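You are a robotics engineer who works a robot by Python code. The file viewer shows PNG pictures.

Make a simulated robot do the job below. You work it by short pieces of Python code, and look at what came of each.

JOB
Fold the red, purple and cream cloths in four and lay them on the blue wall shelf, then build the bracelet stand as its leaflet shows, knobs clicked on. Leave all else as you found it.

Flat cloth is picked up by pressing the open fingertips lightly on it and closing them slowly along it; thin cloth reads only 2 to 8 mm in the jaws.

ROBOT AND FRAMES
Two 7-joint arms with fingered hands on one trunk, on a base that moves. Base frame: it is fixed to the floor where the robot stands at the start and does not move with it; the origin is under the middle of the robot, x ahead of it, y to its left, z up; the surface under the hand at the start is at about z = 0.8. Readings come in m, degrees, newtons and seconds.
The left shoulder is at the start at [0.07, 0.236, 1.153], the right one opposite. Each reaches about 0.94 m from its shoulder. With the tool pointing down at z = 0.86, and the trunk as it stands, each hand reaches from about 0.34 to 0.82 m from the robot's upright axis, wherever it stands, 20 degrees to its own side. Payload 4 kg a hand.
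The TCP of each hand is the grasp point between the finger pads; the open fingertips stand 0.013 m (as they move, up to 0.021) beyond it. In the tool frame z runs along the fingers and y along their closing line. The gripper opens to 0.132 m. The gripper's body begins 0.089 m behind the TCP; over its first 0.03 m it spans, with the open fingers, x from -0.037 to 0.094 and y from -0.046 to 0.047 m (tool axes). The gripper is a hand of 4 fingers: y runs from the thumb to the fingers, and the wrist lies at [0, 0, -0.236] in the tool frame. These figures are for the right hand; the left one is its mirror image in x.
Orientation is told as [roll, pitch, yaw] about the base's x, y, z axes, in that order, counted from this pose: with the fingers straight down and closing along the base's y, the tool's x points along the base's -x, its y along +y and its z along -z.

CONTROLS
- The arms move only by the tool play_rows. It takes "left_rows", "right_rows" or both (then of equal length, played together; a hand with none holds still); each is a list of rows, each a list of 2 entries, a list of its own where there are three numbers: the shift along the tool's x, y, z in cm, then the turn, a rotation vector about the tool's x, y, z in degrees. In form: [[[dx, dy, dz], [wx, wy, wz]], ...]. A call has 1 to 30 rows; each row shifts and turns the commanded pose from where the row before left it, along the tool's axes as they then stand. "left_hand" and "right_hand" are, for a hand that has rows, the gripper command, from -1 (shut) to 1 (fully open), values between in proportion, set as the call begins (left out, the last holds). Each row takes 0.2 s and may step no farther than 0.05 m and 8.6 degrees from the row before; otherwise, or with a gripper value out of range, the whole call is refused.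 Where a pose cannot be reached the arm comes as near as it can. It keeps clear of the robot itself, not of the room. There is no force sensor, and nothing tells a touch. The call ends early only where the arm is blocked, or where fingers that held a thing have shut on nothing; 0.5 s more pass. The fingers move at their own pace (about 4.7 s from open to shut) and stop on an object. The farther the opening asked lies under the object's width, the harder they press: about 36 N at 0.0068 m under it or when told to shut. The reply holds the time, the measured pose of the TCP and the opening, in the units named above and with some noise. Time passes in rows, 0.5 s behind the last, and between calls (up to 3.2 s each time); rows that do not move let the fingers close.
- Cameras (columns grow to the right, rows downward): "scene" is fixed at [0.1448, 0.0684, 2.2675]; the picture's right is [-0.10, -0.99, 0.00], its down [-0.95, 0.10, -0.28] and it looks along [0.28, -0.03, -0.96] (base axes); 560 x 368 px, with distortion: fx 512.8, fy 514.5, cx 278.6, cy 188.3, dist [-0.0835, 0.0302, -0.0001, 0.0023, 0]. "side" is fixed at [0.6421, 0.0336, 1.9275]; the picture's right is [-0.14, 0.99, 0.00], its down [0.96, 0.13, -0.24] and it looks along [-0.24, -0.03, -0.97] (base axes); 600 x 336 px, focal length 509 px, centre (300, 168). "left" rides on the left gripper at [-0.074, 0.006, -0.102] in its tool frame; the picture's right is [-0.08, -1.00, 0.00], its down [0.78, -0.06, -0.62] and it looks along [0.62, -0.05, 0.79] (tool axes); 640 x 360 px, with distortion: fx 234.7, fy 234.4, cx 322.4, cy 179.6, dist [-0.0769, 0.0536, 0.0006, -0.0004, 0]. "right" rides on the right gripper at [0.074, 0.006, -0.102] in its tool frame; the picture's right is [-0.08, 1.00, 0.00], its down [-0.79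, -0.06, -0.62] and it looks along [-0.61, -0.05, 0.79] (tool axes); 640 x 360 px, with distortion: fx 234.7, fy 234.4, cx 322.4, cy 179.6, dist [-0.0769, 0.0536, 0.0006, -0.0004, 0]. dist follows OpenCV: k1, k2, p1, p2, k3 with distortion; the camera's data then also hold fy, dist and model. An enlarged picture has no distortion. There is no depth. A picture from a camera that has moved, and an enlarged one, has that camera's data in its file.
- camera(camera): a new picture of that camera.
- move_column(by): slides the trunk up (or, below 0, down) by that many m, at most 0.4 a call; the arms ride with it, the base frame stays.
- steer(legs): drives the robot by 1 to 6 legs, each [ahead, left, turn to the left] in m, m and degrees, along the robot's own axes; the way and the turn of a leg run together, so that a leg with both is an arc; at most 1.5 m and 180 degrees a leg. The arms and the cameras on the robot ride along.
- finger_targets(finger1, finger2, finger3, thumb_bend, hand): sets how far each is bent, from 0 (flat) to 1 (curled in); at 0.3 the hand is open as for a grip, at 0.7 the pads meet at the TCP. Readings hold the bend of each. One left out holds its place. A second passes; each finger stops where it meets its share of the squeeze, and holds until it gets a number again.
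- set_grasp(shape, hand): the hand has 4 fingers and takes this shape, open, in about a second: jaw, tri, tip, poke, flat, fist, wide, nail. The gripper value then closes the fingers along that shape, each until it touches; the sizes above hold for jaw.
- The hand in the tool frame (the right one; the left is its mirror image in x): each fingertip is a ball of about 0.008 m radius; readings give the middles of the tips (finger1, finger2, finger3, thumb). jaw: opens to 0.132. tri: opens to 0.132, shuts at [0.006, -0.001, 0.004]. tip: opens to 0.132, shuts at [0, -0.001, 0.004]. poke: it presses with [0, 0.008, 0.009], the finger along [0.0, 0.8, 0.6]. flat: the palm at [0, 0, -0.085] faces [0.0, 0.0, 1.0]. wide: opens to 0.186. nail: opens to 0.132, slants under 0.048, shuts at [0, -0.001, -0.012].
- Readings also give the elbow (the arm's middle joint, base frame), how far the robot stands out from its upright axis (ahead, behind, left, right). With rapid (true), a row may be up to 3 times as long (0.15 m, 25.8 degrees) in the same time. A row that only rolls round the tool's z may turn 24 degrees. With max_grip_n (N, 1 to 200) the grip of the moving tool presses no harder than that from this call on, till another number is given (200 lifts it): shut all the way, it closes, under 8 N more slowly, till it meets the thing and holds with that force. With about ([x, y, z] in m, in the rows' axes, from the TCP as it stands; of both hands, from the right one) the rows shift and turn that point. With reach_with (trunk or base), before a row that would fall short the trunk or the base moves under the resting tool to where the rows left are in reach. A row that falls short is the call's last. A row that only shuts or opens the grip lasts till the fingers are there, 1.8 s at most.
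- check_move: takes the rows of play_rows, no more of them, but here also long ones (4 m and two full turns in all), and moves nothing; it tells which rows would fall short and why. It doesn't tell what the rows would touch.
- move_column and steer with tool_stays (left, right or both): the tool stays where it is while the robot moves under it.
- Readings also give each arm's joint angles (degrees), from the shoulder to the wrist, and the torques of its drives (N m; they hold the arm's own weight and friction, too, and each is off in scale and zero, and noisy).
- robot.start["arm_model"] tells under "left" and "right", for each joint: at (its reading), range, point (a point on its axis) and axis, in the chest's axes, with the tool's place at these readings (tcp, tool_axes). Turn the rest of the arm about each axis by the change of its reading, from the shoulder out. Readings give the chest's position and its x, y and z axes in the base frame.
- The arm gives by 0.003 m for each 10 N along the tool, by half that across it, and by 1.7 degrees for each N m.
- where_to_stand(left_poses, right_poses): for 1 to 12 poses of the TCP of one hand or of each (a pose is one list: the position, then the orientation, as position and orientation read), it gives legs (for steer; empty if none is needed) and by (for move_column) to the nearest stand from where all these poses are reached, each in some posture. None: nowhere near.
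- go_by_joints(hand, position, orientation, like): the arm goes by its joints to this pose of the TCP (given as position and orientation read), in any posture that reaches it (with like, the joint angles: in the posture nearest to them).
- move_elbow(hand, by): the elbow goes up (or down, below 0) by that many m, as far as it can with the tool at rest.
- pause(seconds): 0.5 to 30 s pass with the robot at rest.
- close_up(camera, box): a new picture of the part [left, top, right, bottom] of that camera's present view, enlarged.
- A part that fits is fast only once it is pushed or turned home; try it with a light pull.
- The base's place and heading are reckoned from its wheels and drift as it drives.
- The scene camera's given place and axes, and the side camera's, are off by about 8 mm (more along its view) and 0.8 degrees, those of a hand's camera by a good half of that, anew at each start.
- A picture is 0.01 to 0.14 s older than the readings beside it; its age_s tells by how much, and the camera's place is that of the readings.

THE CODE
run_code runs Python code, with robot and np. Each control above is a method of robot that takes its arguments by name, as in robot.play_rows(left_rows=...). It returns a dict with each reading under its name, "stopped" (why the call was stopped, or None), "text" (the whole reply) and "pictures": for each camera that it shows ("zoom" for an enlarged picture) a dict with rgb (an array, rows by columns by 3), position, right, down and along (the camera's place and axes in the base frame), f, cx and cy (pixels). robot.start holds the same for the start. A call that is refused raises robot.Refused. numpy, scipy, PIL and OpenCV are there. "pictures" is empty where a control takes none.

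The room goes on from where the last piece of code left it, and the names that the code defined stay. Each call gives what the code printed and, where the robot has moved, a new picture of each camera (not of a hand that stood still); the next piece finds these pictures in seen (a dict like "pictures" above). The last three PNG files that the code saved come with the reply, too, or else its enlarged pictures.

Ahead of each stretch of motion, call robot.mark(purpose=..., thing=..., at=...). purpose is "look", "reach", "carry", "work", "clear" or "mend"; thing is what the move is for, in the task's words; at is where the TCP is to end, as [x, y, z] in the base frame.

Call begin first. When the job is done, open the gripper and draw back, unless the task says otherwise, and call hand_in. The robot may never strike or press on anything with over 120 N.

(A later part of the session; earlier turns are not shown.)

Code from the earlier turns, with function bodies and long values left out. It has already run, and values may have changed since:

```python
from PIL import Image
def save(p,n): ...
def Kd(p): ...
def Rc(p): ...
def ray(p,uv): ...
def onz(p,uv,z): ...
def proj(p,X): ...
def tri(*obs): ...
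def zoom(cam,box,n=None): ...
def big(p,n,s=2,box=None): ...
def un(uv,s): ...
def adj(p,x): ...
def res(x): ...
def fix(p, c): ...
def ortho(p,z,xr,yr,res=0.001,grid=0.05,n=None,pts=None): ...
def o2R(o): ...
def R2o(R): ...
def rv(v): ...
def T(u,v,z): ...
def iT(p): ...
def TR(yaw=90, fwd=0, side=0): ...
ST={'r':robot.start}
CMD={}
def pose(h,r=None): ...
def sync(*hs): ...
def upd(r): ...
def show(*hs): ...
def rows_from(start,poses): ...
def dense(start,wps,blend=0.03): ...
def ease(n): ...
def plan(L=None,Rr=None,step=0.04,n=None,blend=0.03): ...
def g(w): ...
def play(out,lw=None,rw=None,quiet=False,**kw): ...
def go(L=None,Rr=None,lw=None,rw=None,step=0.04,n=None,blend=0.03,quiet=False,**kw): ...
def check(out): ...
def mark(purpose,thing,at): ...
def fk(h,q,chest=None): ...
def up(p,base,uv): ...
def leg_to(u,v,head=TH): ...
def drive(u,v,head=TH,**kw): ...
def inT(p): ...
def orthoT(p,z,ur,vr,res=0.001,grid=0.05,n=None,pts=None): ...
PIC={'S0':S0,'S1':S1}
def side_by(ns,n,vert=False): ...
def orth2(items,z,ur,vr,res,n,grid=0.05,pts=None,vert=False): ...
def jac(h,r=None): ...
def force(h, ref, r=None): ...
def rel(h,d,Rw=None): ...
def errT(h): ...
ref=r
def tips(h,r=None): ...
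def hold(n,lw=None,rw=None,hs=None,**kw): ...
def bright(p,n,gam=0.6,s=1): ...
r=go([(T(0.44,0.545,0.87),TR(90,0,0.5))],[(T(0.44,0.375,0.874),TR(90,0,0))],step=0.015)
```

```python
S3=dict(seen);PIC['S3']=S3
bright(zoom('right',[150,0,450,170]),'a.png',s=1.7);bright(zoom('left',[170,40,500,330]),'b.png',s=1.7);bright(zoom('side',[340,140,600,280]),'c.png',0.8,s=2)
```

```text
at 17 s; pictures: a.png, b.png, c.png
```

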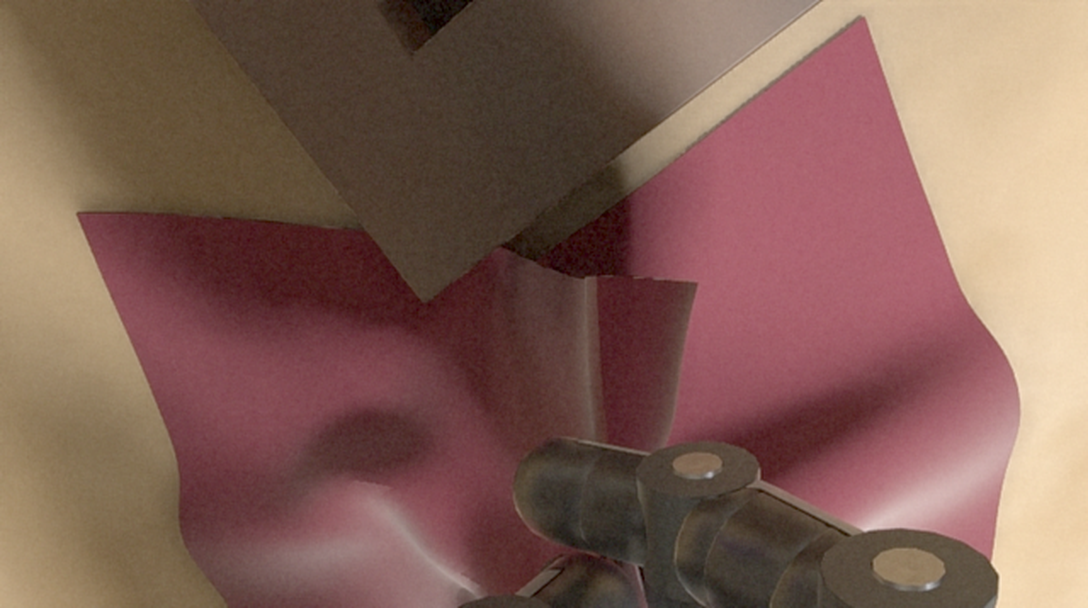

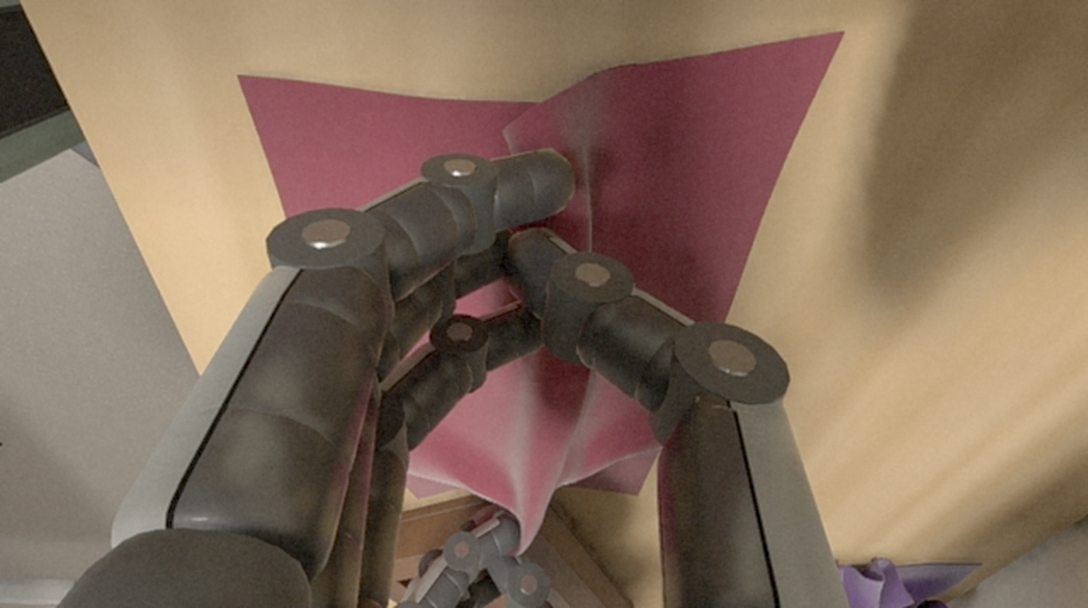

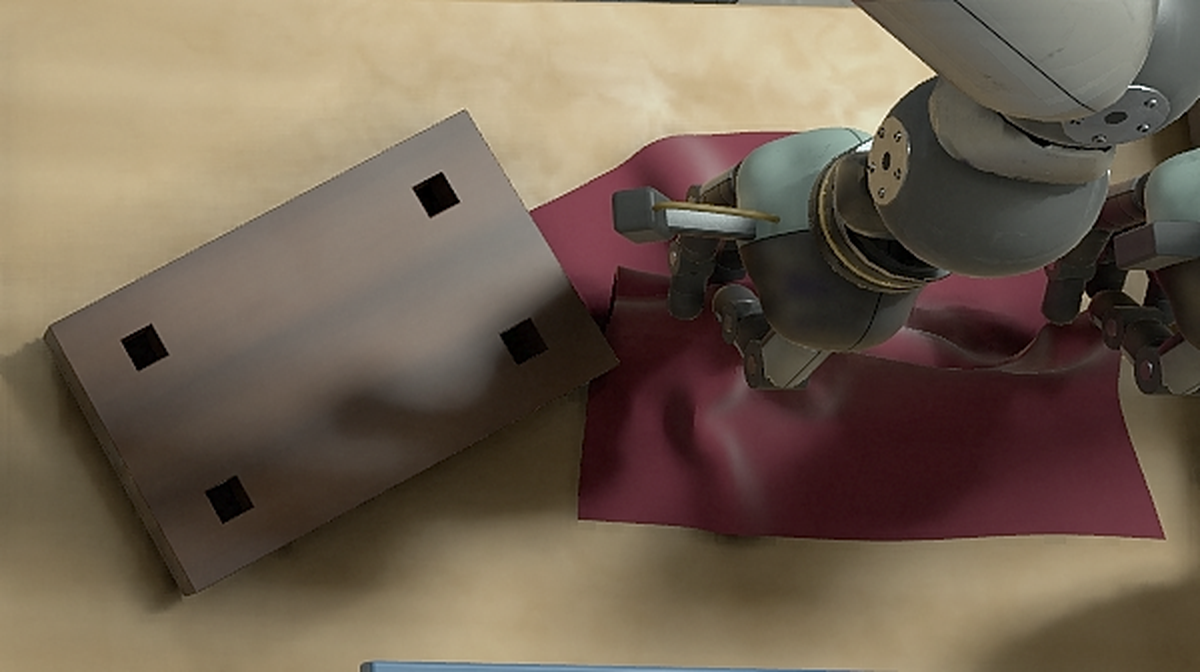

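```python
zs=zoom('side',[340,140,600,280]);zr=zoom('right',[150,0,450,170])
zsc=fix(zs,'side')
for nme,q in dict(NL=(435,194),FL=(522,341),FR=(229,499),NR=(144,347),cFL=(618,363),cNL=(468,110),cNR=(50,325),cFR=(195,592)).items():
    print(nme,iT(onz(zsc,un(q,2),.833)))
X,e=tri((zsc,un((618,363),2)),(zr,un((426,301),1.7)));print(iT(X),e)
zz=zoom('scene',[150,190,260,280]);bright(zz,'a.png',0.7,2)
bright(zoom('left',[250,260,390,350]),'b.png',0.5,1.7)
for h in('left','right'): print(np.round(force(h,ref),1))
```

```text
NL [0.3872 0.2507 0.833 ]
FL [0.4577 0.2888 0.833 ]
FR [0.5349 0.1484 0.833 ]
NR [0.4644 0.1098 0.833 ]
cFL [0.4673 0.3337 0.833 ]
cNL [0.3451 0.2686 0.833 ]
cNR [0.4548 0.0654 0.833 ]
cFR [0.5778 0.1318 0.833 ]
[0.4678 0.3356 0.8339] [0.0022, 0.0022]
[-0.   0.3  1.6]
[ 0.6 -1.2 -2.3]
at 17 s; pictures: a.png, b.png
```

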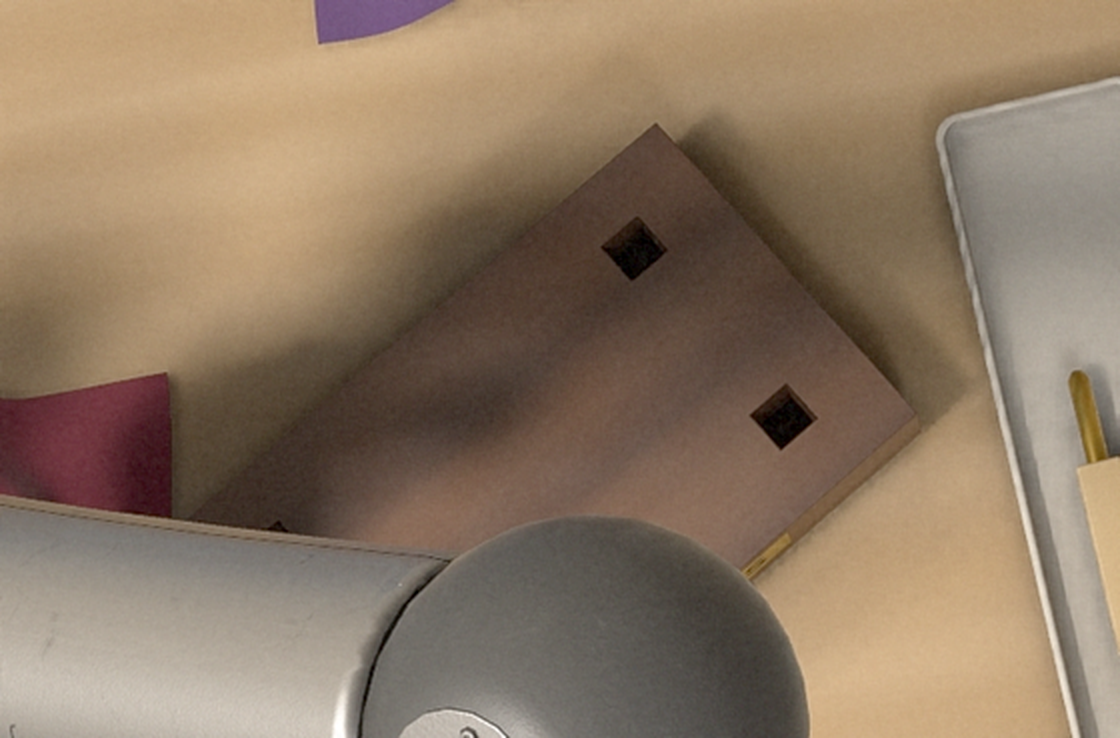

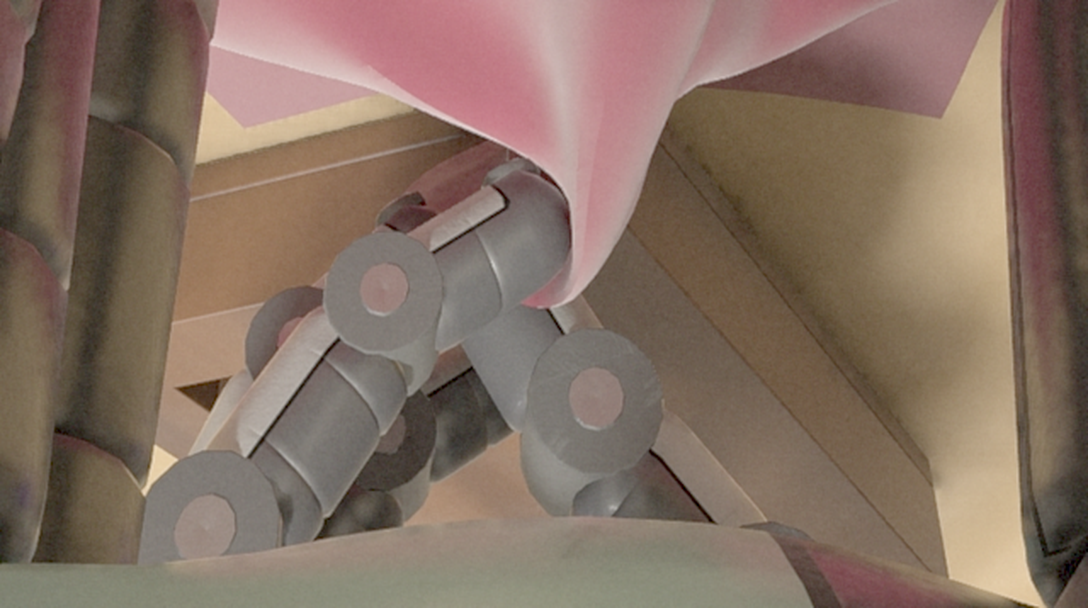

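```python
zl=zoom('left',[250,40,430,200]);bright(zl,'a.png',0.5,1.7)
zr2=zoom('right',[260,200,400,320]);bright(zr2,'b.png',0.5,1.7)
zs2=zoom('side',[520,170,600,265]);bright(zs2,'c.png',0.6,1.7)
print([iT(onz(S3['left'],q,.803)) for q in[(190,75),(477,56)]],[iT(onz(S3['right'],q,.803)) for q in[(171,60),(391,5)]])
```

```text
[array([0.3433, 0.5719, 0.803 ]), array([0.5381, 0.599 , 0.803 ])] [array([0.5376, 0.3249, 0.803 ]), array([0.3912, 0.3068, 0.803 ])]
at 17 s; pictures: a.png, b.png, c.png
```

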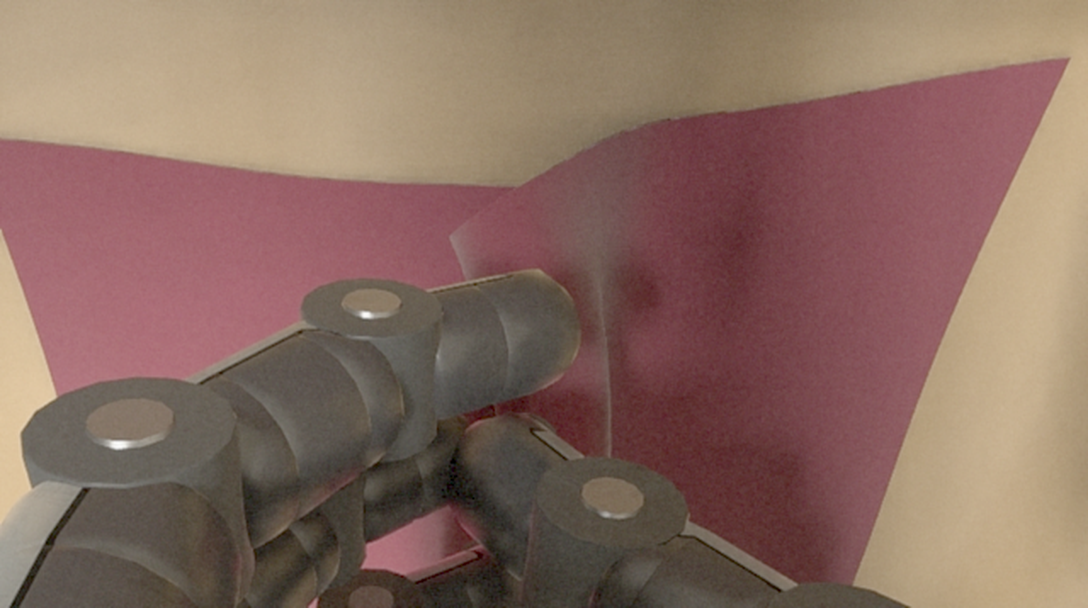

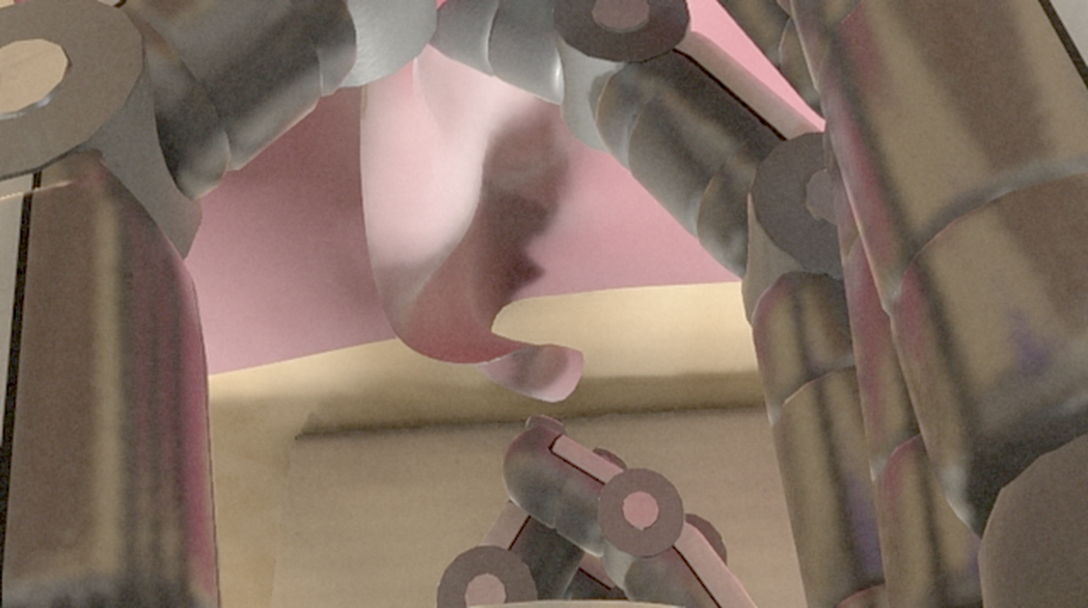

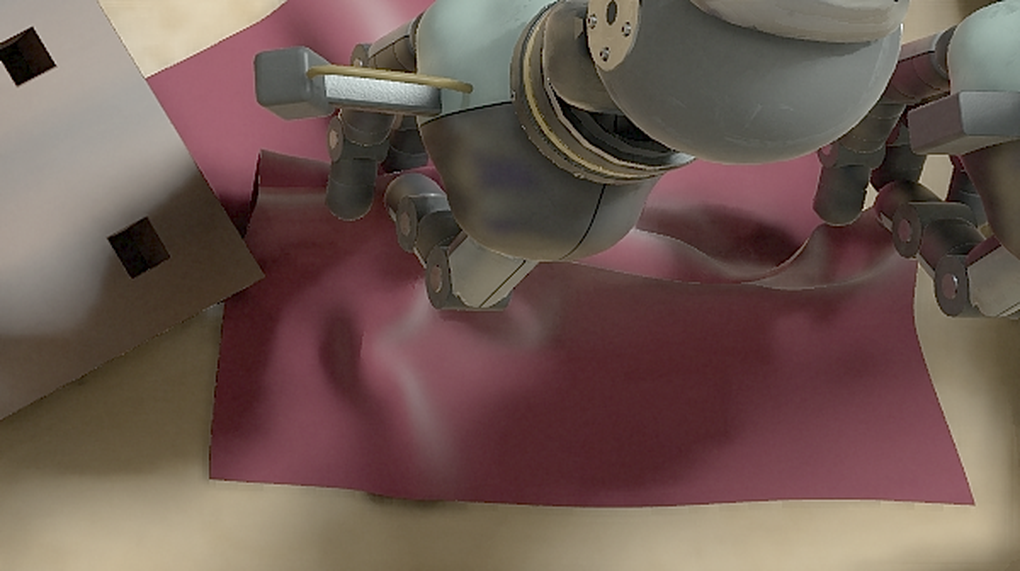

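```python
def onv(p,uv,v,ax=1):
    o,d=ray(inT(p),uv);return o+d*(v-o[ax])/d[ax]
X,e=tri((zl,un((452,237),1.7)),(zr2,un((578,378),1.7)));print(iT(X),e)
print('edge on table, left cam');print(np.array([iT(onz(zl,un(q,1.7),.803)) for q in[(1068,58),(800,105),(660,122),(515,187),(300,177),(0,140)]]))
for v in(0.57,0.58):
    print(v);print(np.array([onv(zr2,un(q,1.7),v) for q in[(740,283),(520,300),(493,325),(520,343),(575,350),(580,380),(555,400),(490,375),(390,340),(210,375)]]))
    print(np.array([onv(zl,un(q,1.7),v) for q in[(660,122),(600,140),(515,187),(452,237)]]))
```

```text
[0.4343 0.5679 0.8264] [0.0018, 0.0018]
edge on table, left cam
[[0.5381 0.5995 0.803 ]
 [0.4936 0.5886 0.803 ]
 [0.469  0.5838 0.803 ]
 [0.4438 0.5704 0.803 ]
 [0.403  0.5691 0.803 ]
 [0.3479 0.5715 0.803 ]]
0.57
[[0.3927 0.57   0.8011]
 [0.4501 0.57   0.8029]
 [0.4571 0.57   0.8097]
 [0.4503 0.57   0.8151]
 [0.4365 0.57   0.8177]
 [0.4357 0.57   0.8257]
 [0.442  0.57   0.8305]
 [0.4578 0.57   0.8233]
 [0.4836 0.57   0.8125]
 [0.5289 0.57   0.8198]]
[[0.4835 0.57   0.7329]
 [0.4652 0.57   0.7577]
 [0.4439 0.57   0.8014]
 [0.4326 0.57   0.8327]]
0.58
[[0.3912 0.58   0.7946]
 [0.4507 0.58   0.7964]
 [0.458  0.58   0.8035]
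 [0.4509 0.58   0.8091]
 [0.4366 0.58   0.8118]
 [0.4358 0.58   0.8201]
 [0.4423 0.58   0.8251]
 [0.4587 0.58   0.8176]
 [0.4855 0.58   0.8064]
 [0.5325 0.58   0.814 ]]
[[0.473  0.58   0.7835]
 [0.4586 0.58   0.8031]
 [0.4417 0.58   0.8377]
 [0.4328 0.58   0.8624]]
at 17 s; pictures: none, as the robot has not moved
```

```python
mark('mend','red cloth',T(0.47,0.548,0.812))
r=upd(robot.set_grasp(shape='tip',hand='left'));print(r['left_fingertips'],r['left_bend'],r['left_gripper_width'])
r=go([(T(0.452,0.548,0.845),TR(90,-1,0)),(T(0.452,0.548,0.823),TR(90,-1,0))],[(T(0.445,0.385,0.858),TR(90))],lw=0.056,n=14,blend=0.01)
print(r['left_fingertips'],r['left_bend']);print(tips('left'))
ref=r
```

```text
[[-0.0227, 0.0943, -0.005], [0.0001, 0.0714, 0.0069], [0.0233, 0.0943, -0.0051], [-0.0002, -0.0711, 0.0062]] [0.1, 0.32, 0.11, 0.31] 0.132
left t=21.8 uvz [0.451  0.5482 0.8246] err mm [-1.   0.2  1.6] deg [ 0.2 -0.1 -0.2] w 0.0559 q [110.8, 19.1, -122.8, 98.3, -62.3, 16.5, -12.8] elb [0.3111 0.7689 1.257 ]
right t=21.8 uvz [0.4441 0.3858 0.8581] err mm [-0.9  0.8  0.1] deg [-0.   0.2 -0.2] w 0.0 q [117.2, 12.5, -124.5, 99.2, -58.2, 21.8, -5.1] elb [0.3057 0.1589 1.2951]
[[-0.0231, 0.102, -0.0119], [0.0002, 0.037, 0.0053], [0.0228, 0.1, -0.0097], [0.0004, -0.038, 0.0047]] [0.01, 0.53, 0.02, 0.53]
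[[0.3493 0.5716 0.8382]
 [0.4139 0.5482 0.8199]
 [0.3511 0.5257 0.8358]
 [0.4889 0.5477 0.8193]]
at 22 s; pictures: scene, right, left, side
```

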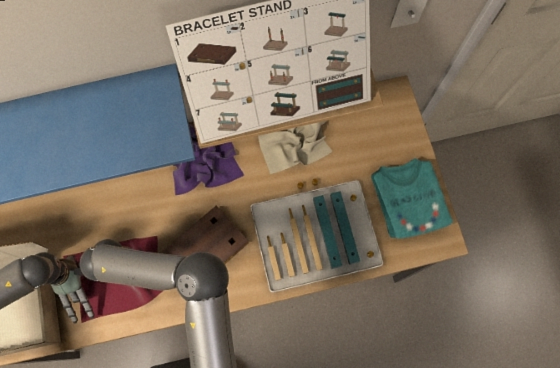

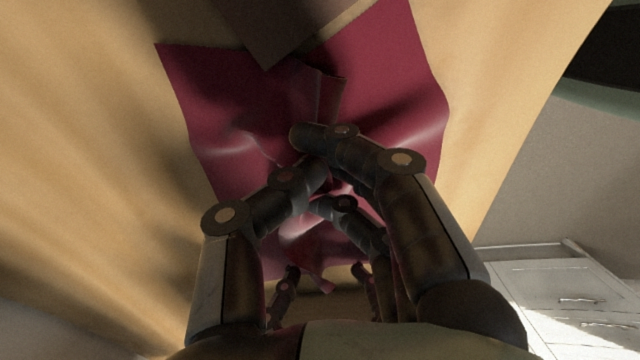

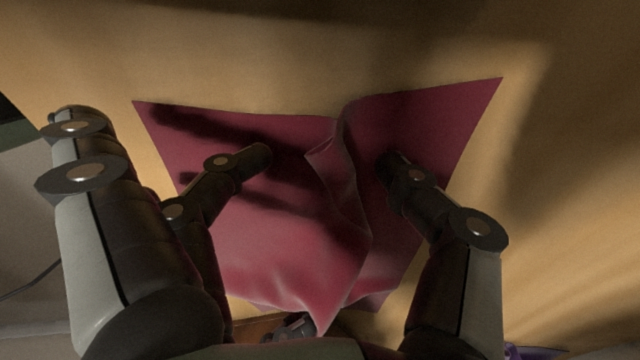

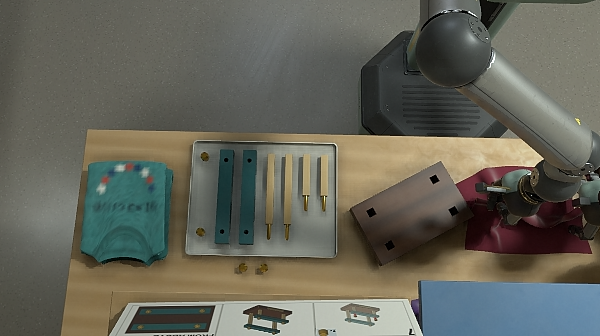

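```python
r=go([(T(0.452,0.548,0.8118),TR(90,-0.5,0))],n=2);print(force('left',ref));print(tips('left'))
r=go([(T(0.469,0.550,0.8122),TR(90,-0.5,0))],lw=0.096,n=7);print(force('left',ref));print(tips('left'))
```

```text
left t=22.5 uvz [0.4515 0.5483 0.8143] err mm [-0.5  0.3  2.5] deg [ 0.1  0.  -0.1] w 0.0562 q [109.8, 19.2, -123.1, 98.3, -61.5, 15.1, -12.8] elb [0.3132 0.7698 1.2509]
[-0.4368  0.0539  4.1601]
[[0.3496 0.5715 0.8271]
 [0.4144 0.5481 0.8093]
 [0.3515 0.5256 0.8248]
 [0.4894 0.5478 0.8093]]
left t=24.4 uvz [0.4698 0.5499 0.8146] err mm [ 0.8 -0.1  2.4] deg [ 0.1 -0.2 -0.1] w 0.0624 q [109.3, 18.1, -123.6, 94.2, -61.6, 16.4, -15.3] elb [0.3154 0.7632 1.2489]
[ 1.4603 -0.2224  2.5412]
[[0.375  0.5725 0.8208]
 [0.445  0.5501 0.8115]
 [0.3782 0.5269 0.8178]
 [0.5088 0.5501 0.8102]]
at 24 s; pictures: scene, left, side
```

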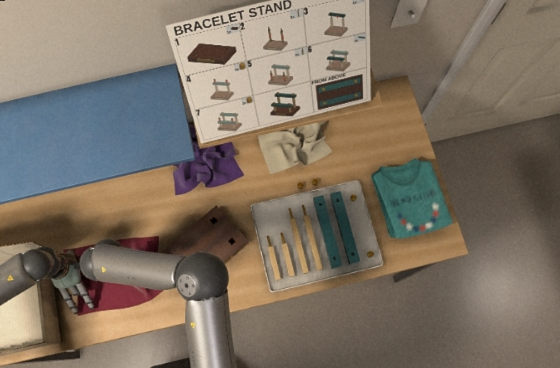

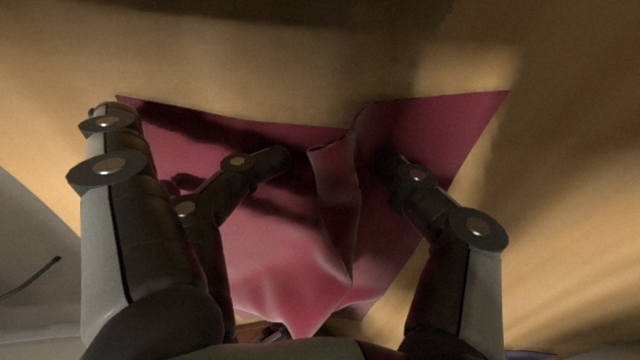

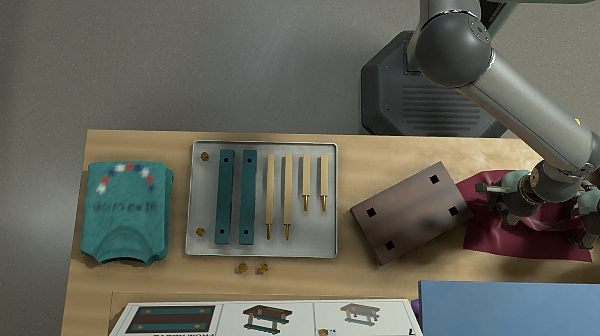

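```python
print(ST['r']['text'])
c=robot.camera(camera='left');print(c['text']);print(c.keys())
p=c['pictures']['left']
print([iT(onz(p,q,.802)) for q in[(115,95),(510,89)]])
bright(zoom('left',[240,70,440,230]),'a.png',0.5,1.7)
```

```text
time_s: 24.4
left_position: [0.3993, 0.6031, 0.8146]
left_orientation: [0.3, -0.1, 96.9]
left_gripper_width: 0.0624
left_shape: tip
left_bend: [0.09, 0.6, 0.11, 0.46]
left_fingertips: [[-0.0224, 0.0949, -0.0057], [-0.0001, 0.0248, 0.0032], [0.0232, 0.0916, -0.0028], [-0.0002, -0.039, 0.0042]]
left_joint angles: [109.3, 18.1, -123.6, 94.2, -61.6, 16.4, -15.3]
left_joint torques: [21.64, 0.59, 5.91, -1.32, 0.23, 0.69, 0.34]
left_elbow: [0.22, 0.7959, 1.2489]
right_position: [0.3941, 0.4368, 0.858]
right_orientation: [0.2, 0.0, 96.8]
right_gripper_width: 0.0
right_shape: jaw
right_bend: [0.77, 0.69, 0.77, 0.69]
right_fingertips: [[0.0233, -0.009, 0.0014], [0.0003, 0.0068, 0.0071], [-0.0234, -0.0092, 0.0007], [-0.0003, -0.0082, 0.0013]]
right_joint angles: [117.2, 12.5, -124.6, 99.1, -58.2, 21.8, -5.1]
right_joint torques: [18.08, 1.0, 5.82, -1.85, 0.09, 0.15, 0.2]
right_elbow: [0.2841, 0.195, 1.2951]
left joints allow a turn about the tool's z of: [170.0, -190.0]
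trunk travel left (down, up): [-0.633, 0.307]
robot x, y, heading: [-0.1335, 0.4348, 7.1]
stands out: [0.62, 0.29, 0.4, 0.36]
chest position: [-0.1282, 0.4324, 1.1528]
chest axes: [[0.9926, 0.1215, -0.0042], [-0.1215, 0.9926, -0.0001], [0.0041, 0.0006, 1.0]]
taken
dict_keys(['stopped', 'text', 'taken', 'pictures'])
[array([0.363 , 0.5795, 0.802 ]), array([0.5552, 0.5976, 0.802 ])]
at 25 s; pictures: a.png
```

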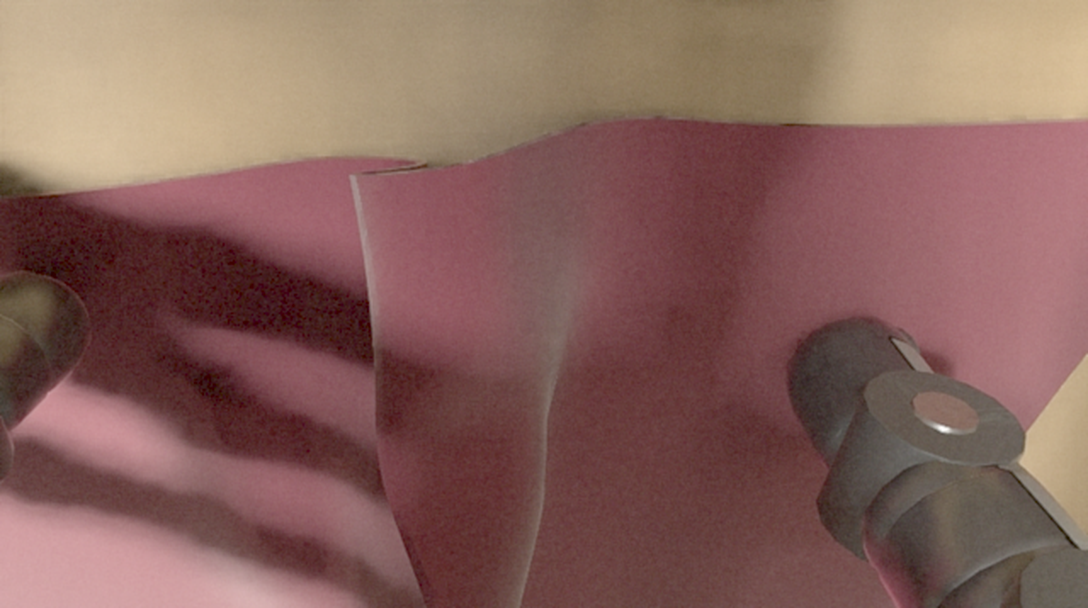

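```python
r=go([rel('left',[0,0,0.008])],lw=0.06,n=1,quiet=True)
r=go([(T(0.459,0.552,0.820),TR(90,-0.5,0))],lw=0.03,n=5);print(tips('left'),r['left_bend'])
c=robot.camera(camera='left')['pictures']['left']
bright(c,'a.png',0.6,2)
z=zoom('scene',[0,230,100,368]);big(z,'b.png',2.2)
```

```text
left t=27.5 uvz [0.4584 0.5519 0.8212] err mm [-0.6 -0.1  1.2] deg [ 0.1  0.  -0.1] w 0.0289 q [110.2, 19.4, -122.9, 97.2, -62.3, 16.0, -14.0] elb [0.3124 0.7707 1.2529]
[[0.3587 0.5753 0.8321]
 [0.4379 0.5524 0.8175]
 [0.3555 0.5296 0.8333]
 [0.4817 0.5517 0.8179]] [0.04, 0.63, 0.01, 0.61]
at 28 s; pictures: scene, left, side, a.png, b.png
```

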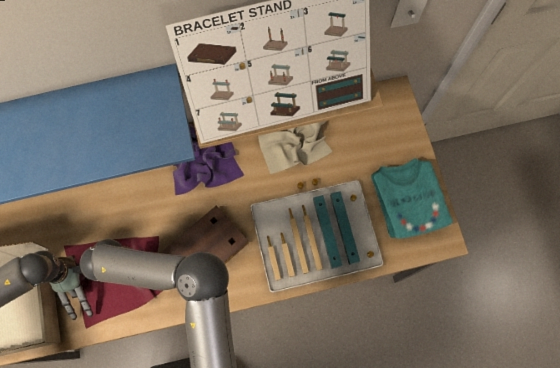

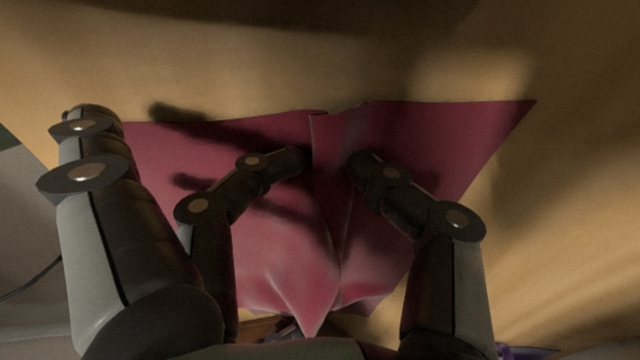

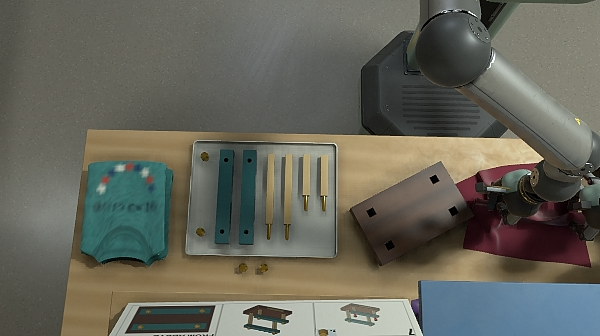

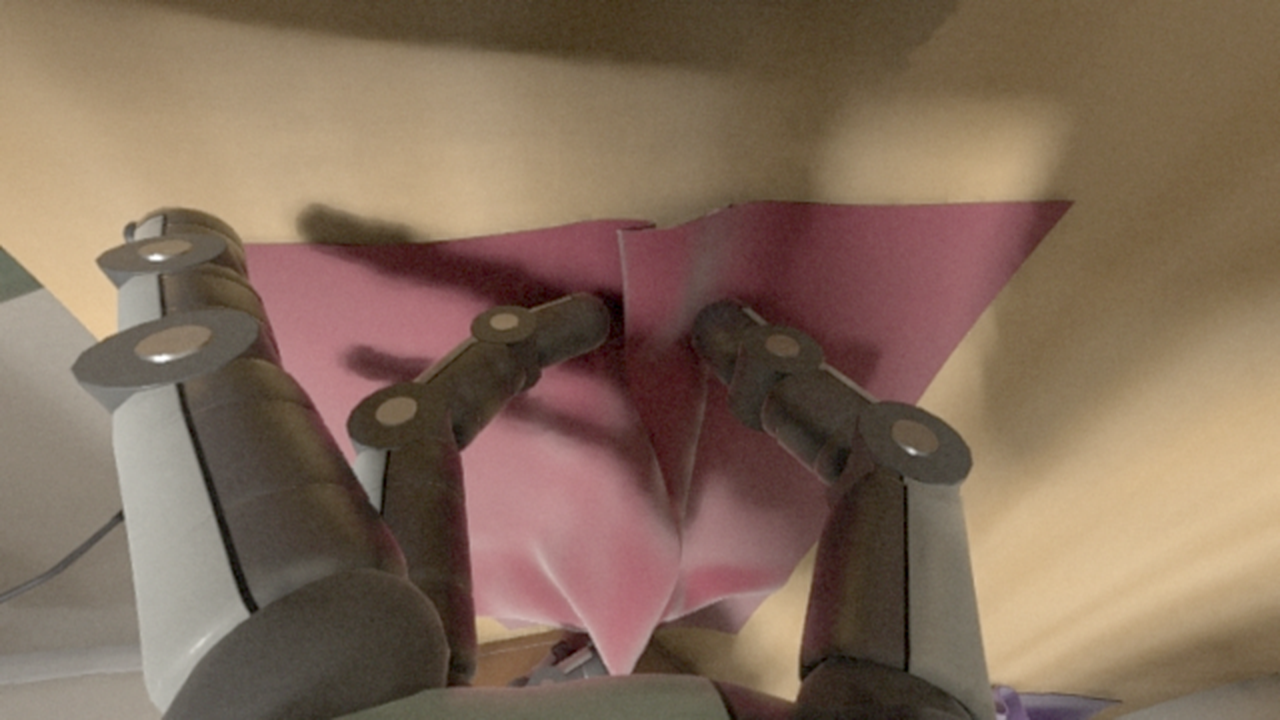

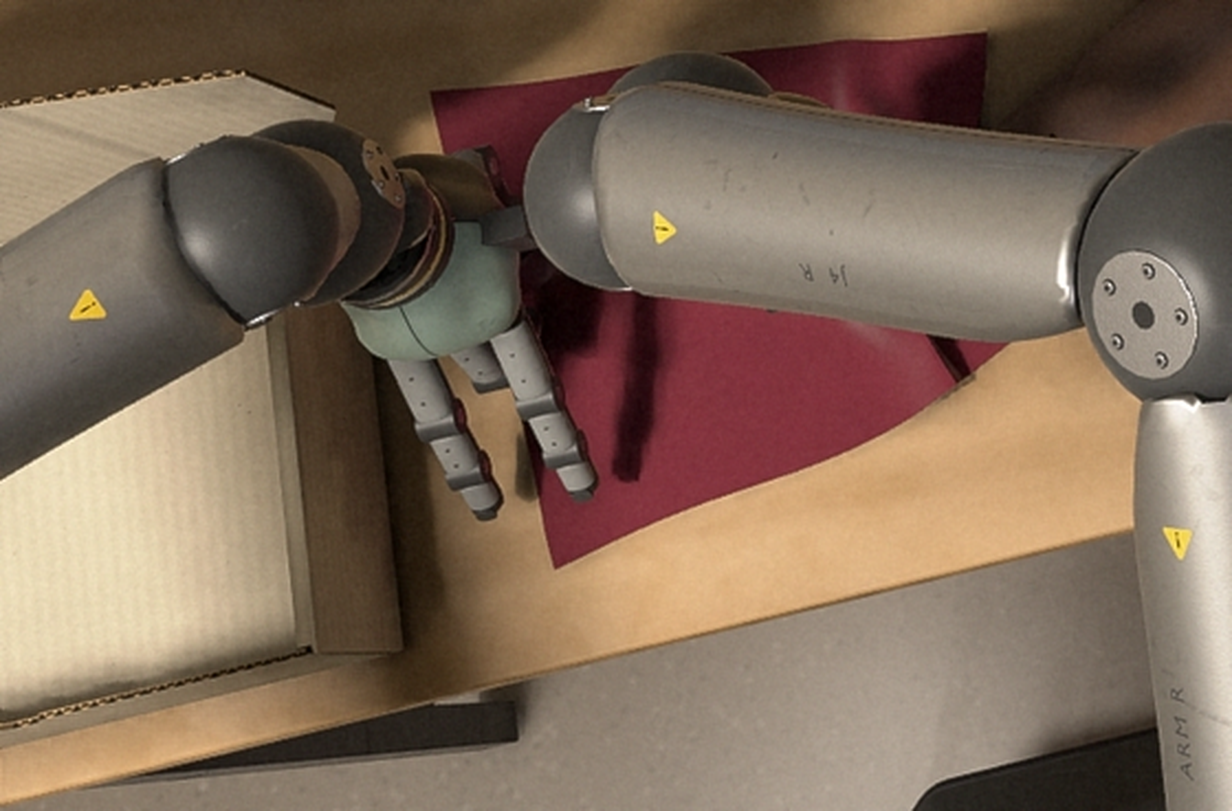

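```python
zc=fix(z,'scene')
print([iT(onz(zc,un(q,2.2),.802)) for q in[(555,569),(432,92)]],' (before: .3067,.6145 / .5887,.6126; hand cam .3116,.6116 / .5916,.6089)')
print([iT(onz(c,un(q,2),.802)) for q in[(1074,200),(760,201),(655,224),(400,241)]])
print(iT(onz(c,un((620,230),2),.82)))
```

```text
[array([0.3174, 0.5628, 0.802 ]), array([0.5652, 0.5955, 0.802 ])]  (before: .3067,.6145 / .5887,.6126; hand cam .3116,.6116 / .5916,.6089)
[array([0.5678, 0.5936, 0.802 ]), array([0.4857, 0.5863, 0.802 ]), array([0.4589, 0.5777, 0.802 ]), array([0.3881, 0.5676, 0.802 ])]
[0.4502 0.5827 0.82  ]
at 28 s; pictures: none, as the robot has not moved
```

```python
r=go([(T(0.4455,0.548,0.820),TR(90,-0.5,0))],lw=0.039,n=2,quiet=True);ref=r
r=go([(T(0.4455,0.548,0.8115),TR(90,-0.5,0))],n=2);print(force('left',ref));print(tips('left'))
r=hold(6,lw=0.0);print(r['left_bend'],force('left',ref));print(tips('left'))
bright(zoom('left',[240,70,440,230]),'a.png',0.5,1.5)
```

```text
left t=29.0 uvz [0.4452 0.5484 0.8148] err mm [-0.3  0.4  3.3] deg [ 0.1 -0.1 -0.1] w 0.0392 q [110.0, 19.5, -123.3, 99.9, -61.2, 14.4, -11.6] elb [0.3121 0.7705 1.2528]
[0.3107 0.7684 4.7381]
[[0.3427 0.5721 0.8279]
 [0.4182 0.5482 0.8097]
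 [0.3434 0.5259 0.8266]
 [0.4735 0.5485 0.8109]]
left t=33.2 uvz [0.4458 0.548  0.8153] err mm [ 0.3 -0.   3.8] deg [ 0.1 -0.2 -0.1] w 0.0 q [110.1, 19.5, -123.3, 99.8, -61.1, 14.4, -11.7] elb [0.3123 0.7707 1.2541]
[0.26, 0.7, 0.23, 0.7] [1.3689 0.2512 6.7423]
[[0.3678 0.5714 0.8127]
 [0.4372 0.5487 0.8104]
 [0.3646 0.5251 0.8129]
 [0.4544 0.5476 0.8116]]
at 33 s; pictures: scene, left, side, a.png
```

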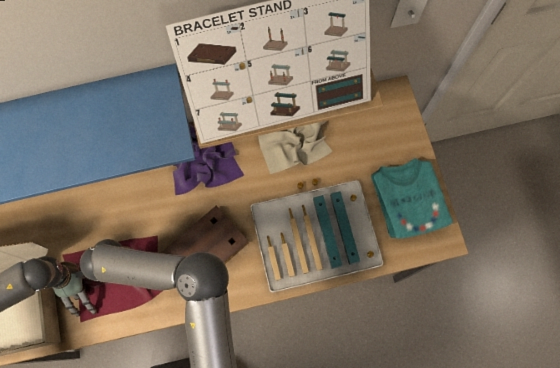

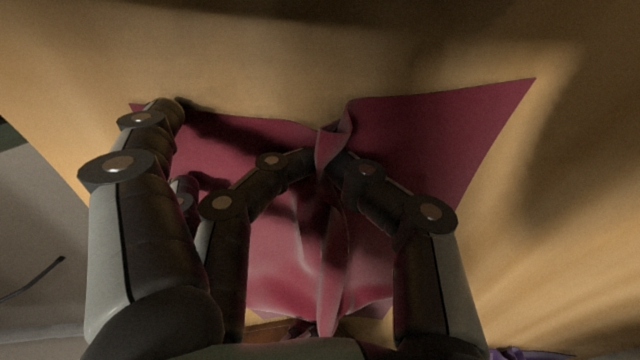

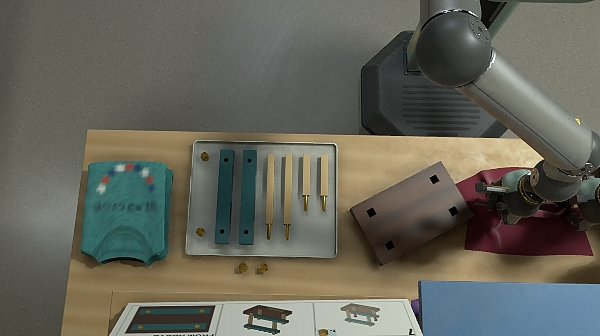

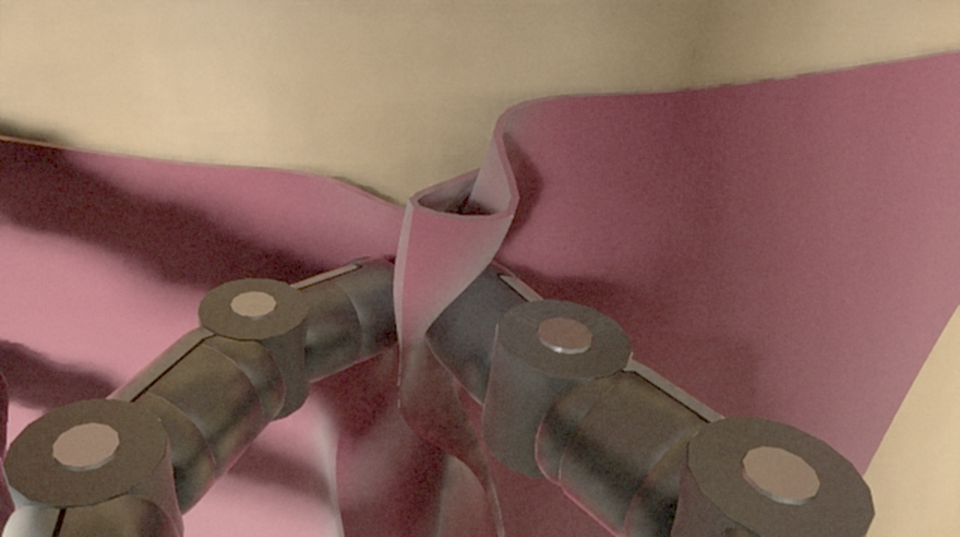

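```python
mark('work','red cloth',T(0.44,0.402,0.895))
r=go([(T(0.442,0.555,0.84),TR(90,0,0)),(T(0.435,0.587,0.882),TR(90,0,2))],[(T(0.445,0.40,0.862),TR(90)),(T(0.44,0.402,0.895),TR(90))],step=0.012,blend=0.01)
print(r['left_bend'],r['right_bend'])
bright(zoom('side',[340,140,600,280]),'c.png',0.8,s=2)
```

```text
left t=35.3 uvz [0.4347 0.5864 0.8838] err mm [-0.3 -0.6  1.8] deg [-0.1 -0.  -0.2] w 0.0 q [119.2, 25.1, -122.3, 106.2, -66.5, 19.4, -12.7] elb [0.283  0.8037 1.298 ]
right t=35.3 uvz [0.4382 0.4035 0.8957] err mm [-1.8  1.5  0.7] deg [ 0.1  0.1 -0.1] w 0.0 q [121.1, 11.0, -122.4, 99.3, -59.6, 26.0, -3.3] elb [0.2956 0.1682 1.3178]
[0.26, 0.7, 0.26, 0.7] [0.77, 0.69, 0.77, 0.69]
at 35 s; pictures: scene, right, left, side, c.png
```

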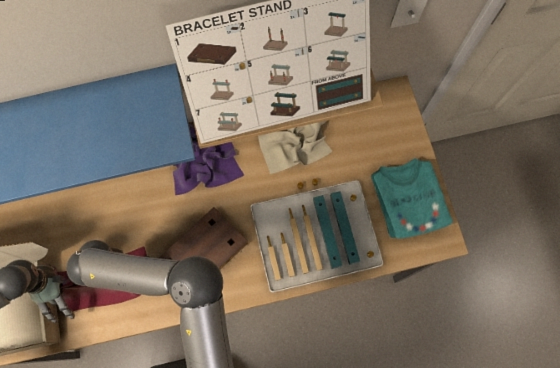

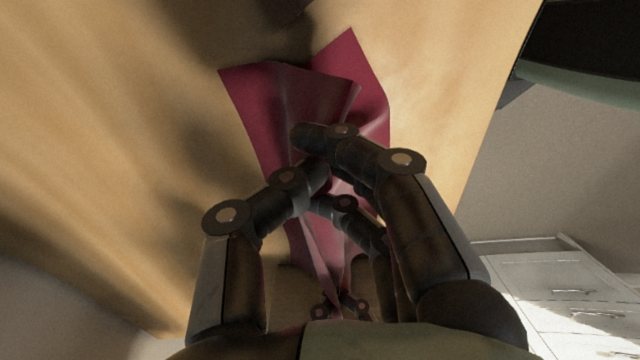

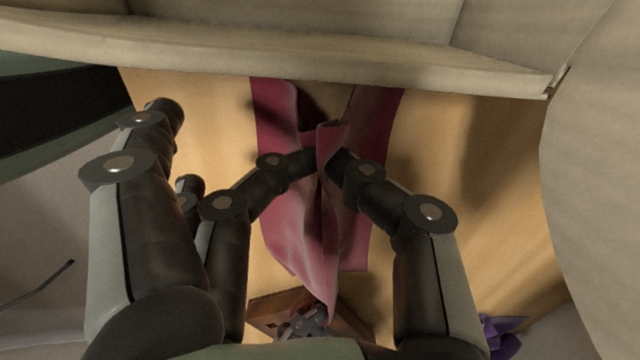

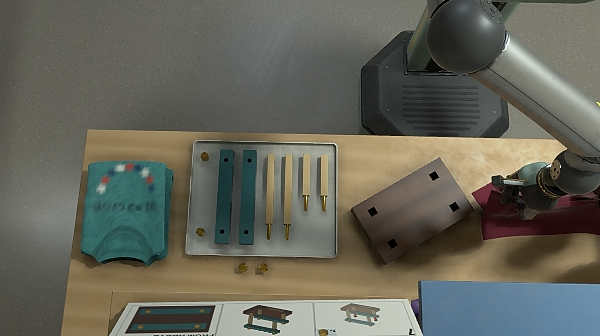

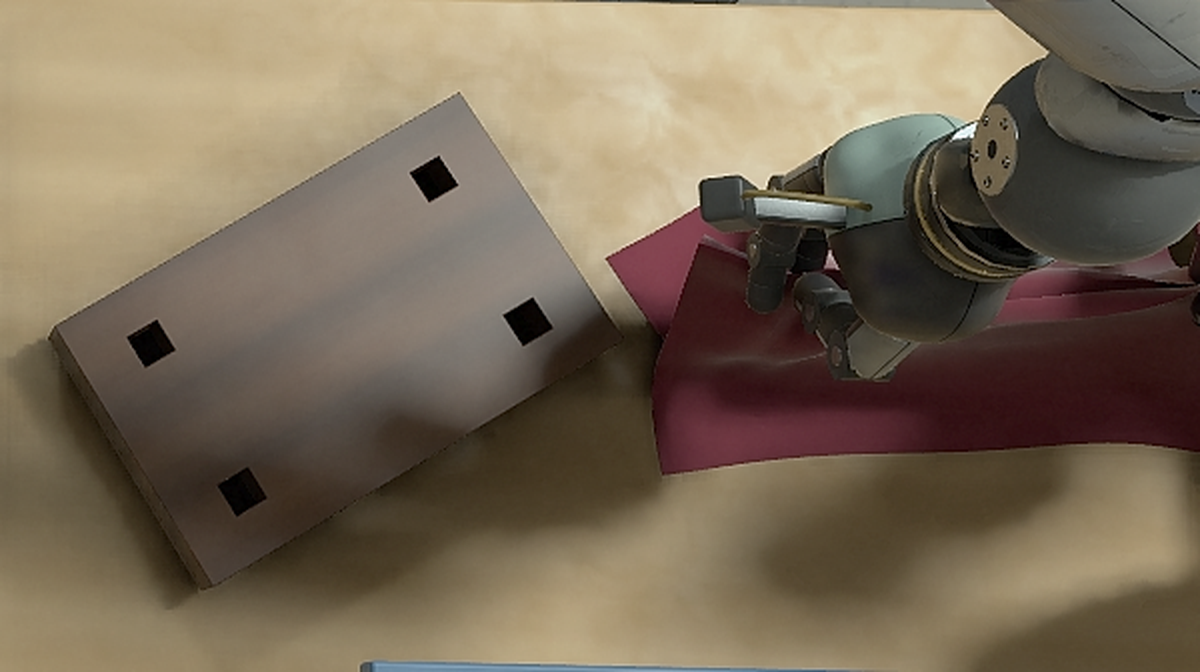

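```python
r=go([(T(0.437,0.590,0.93),TR(90,0,2)),(T(0.445,0.592,0.94),TR(90,2,2))],[(T(0.44,0.400,0.948),TR(90)),(T(0.446,0.399,0.96),TR(90,2))],step=0.02,blend=0.01)
print(r['left_bend'],r['right_bend'])
bright(zoom('side',[440,150,600,260]),'a.png',0.7,s=1.7)
bright(robot.camera(camera='right')['pictures']['right'],'b.png',0.6,2)
bright(robot.camera(camera='left')['pictures']['left'],'c.png',0.6,2)
```

```text
left t=36.9 uvz [0.4446 0.5905 0.9422] err mm [-0.4 -1.5  2.2] deg [-0.3  0.1  0. ] w 0.0 q [124.9, 26.3, -119.8, 105.5, -70.5, 23.9, -14.6] elb [0.2645 0.8097 1.3259]
right t=36.9 uvz [0.4445 0.4016 0.9601] err mm [-1.5  2.6  0.1] deg [-0.2  0.1  0.3] w 0.0 q [127.5, 12.0, -119.6, 99.0, -63.7, 30.8, -5.2] elb [0.2741 0.1639 1.3519]
[0.26, 0.7, 0.26, 0.7] [0.77, 0.69, 0.76, 0.69]
at 38 s; pictures: scene, right, left, side, a.png, b.png, c.png
```

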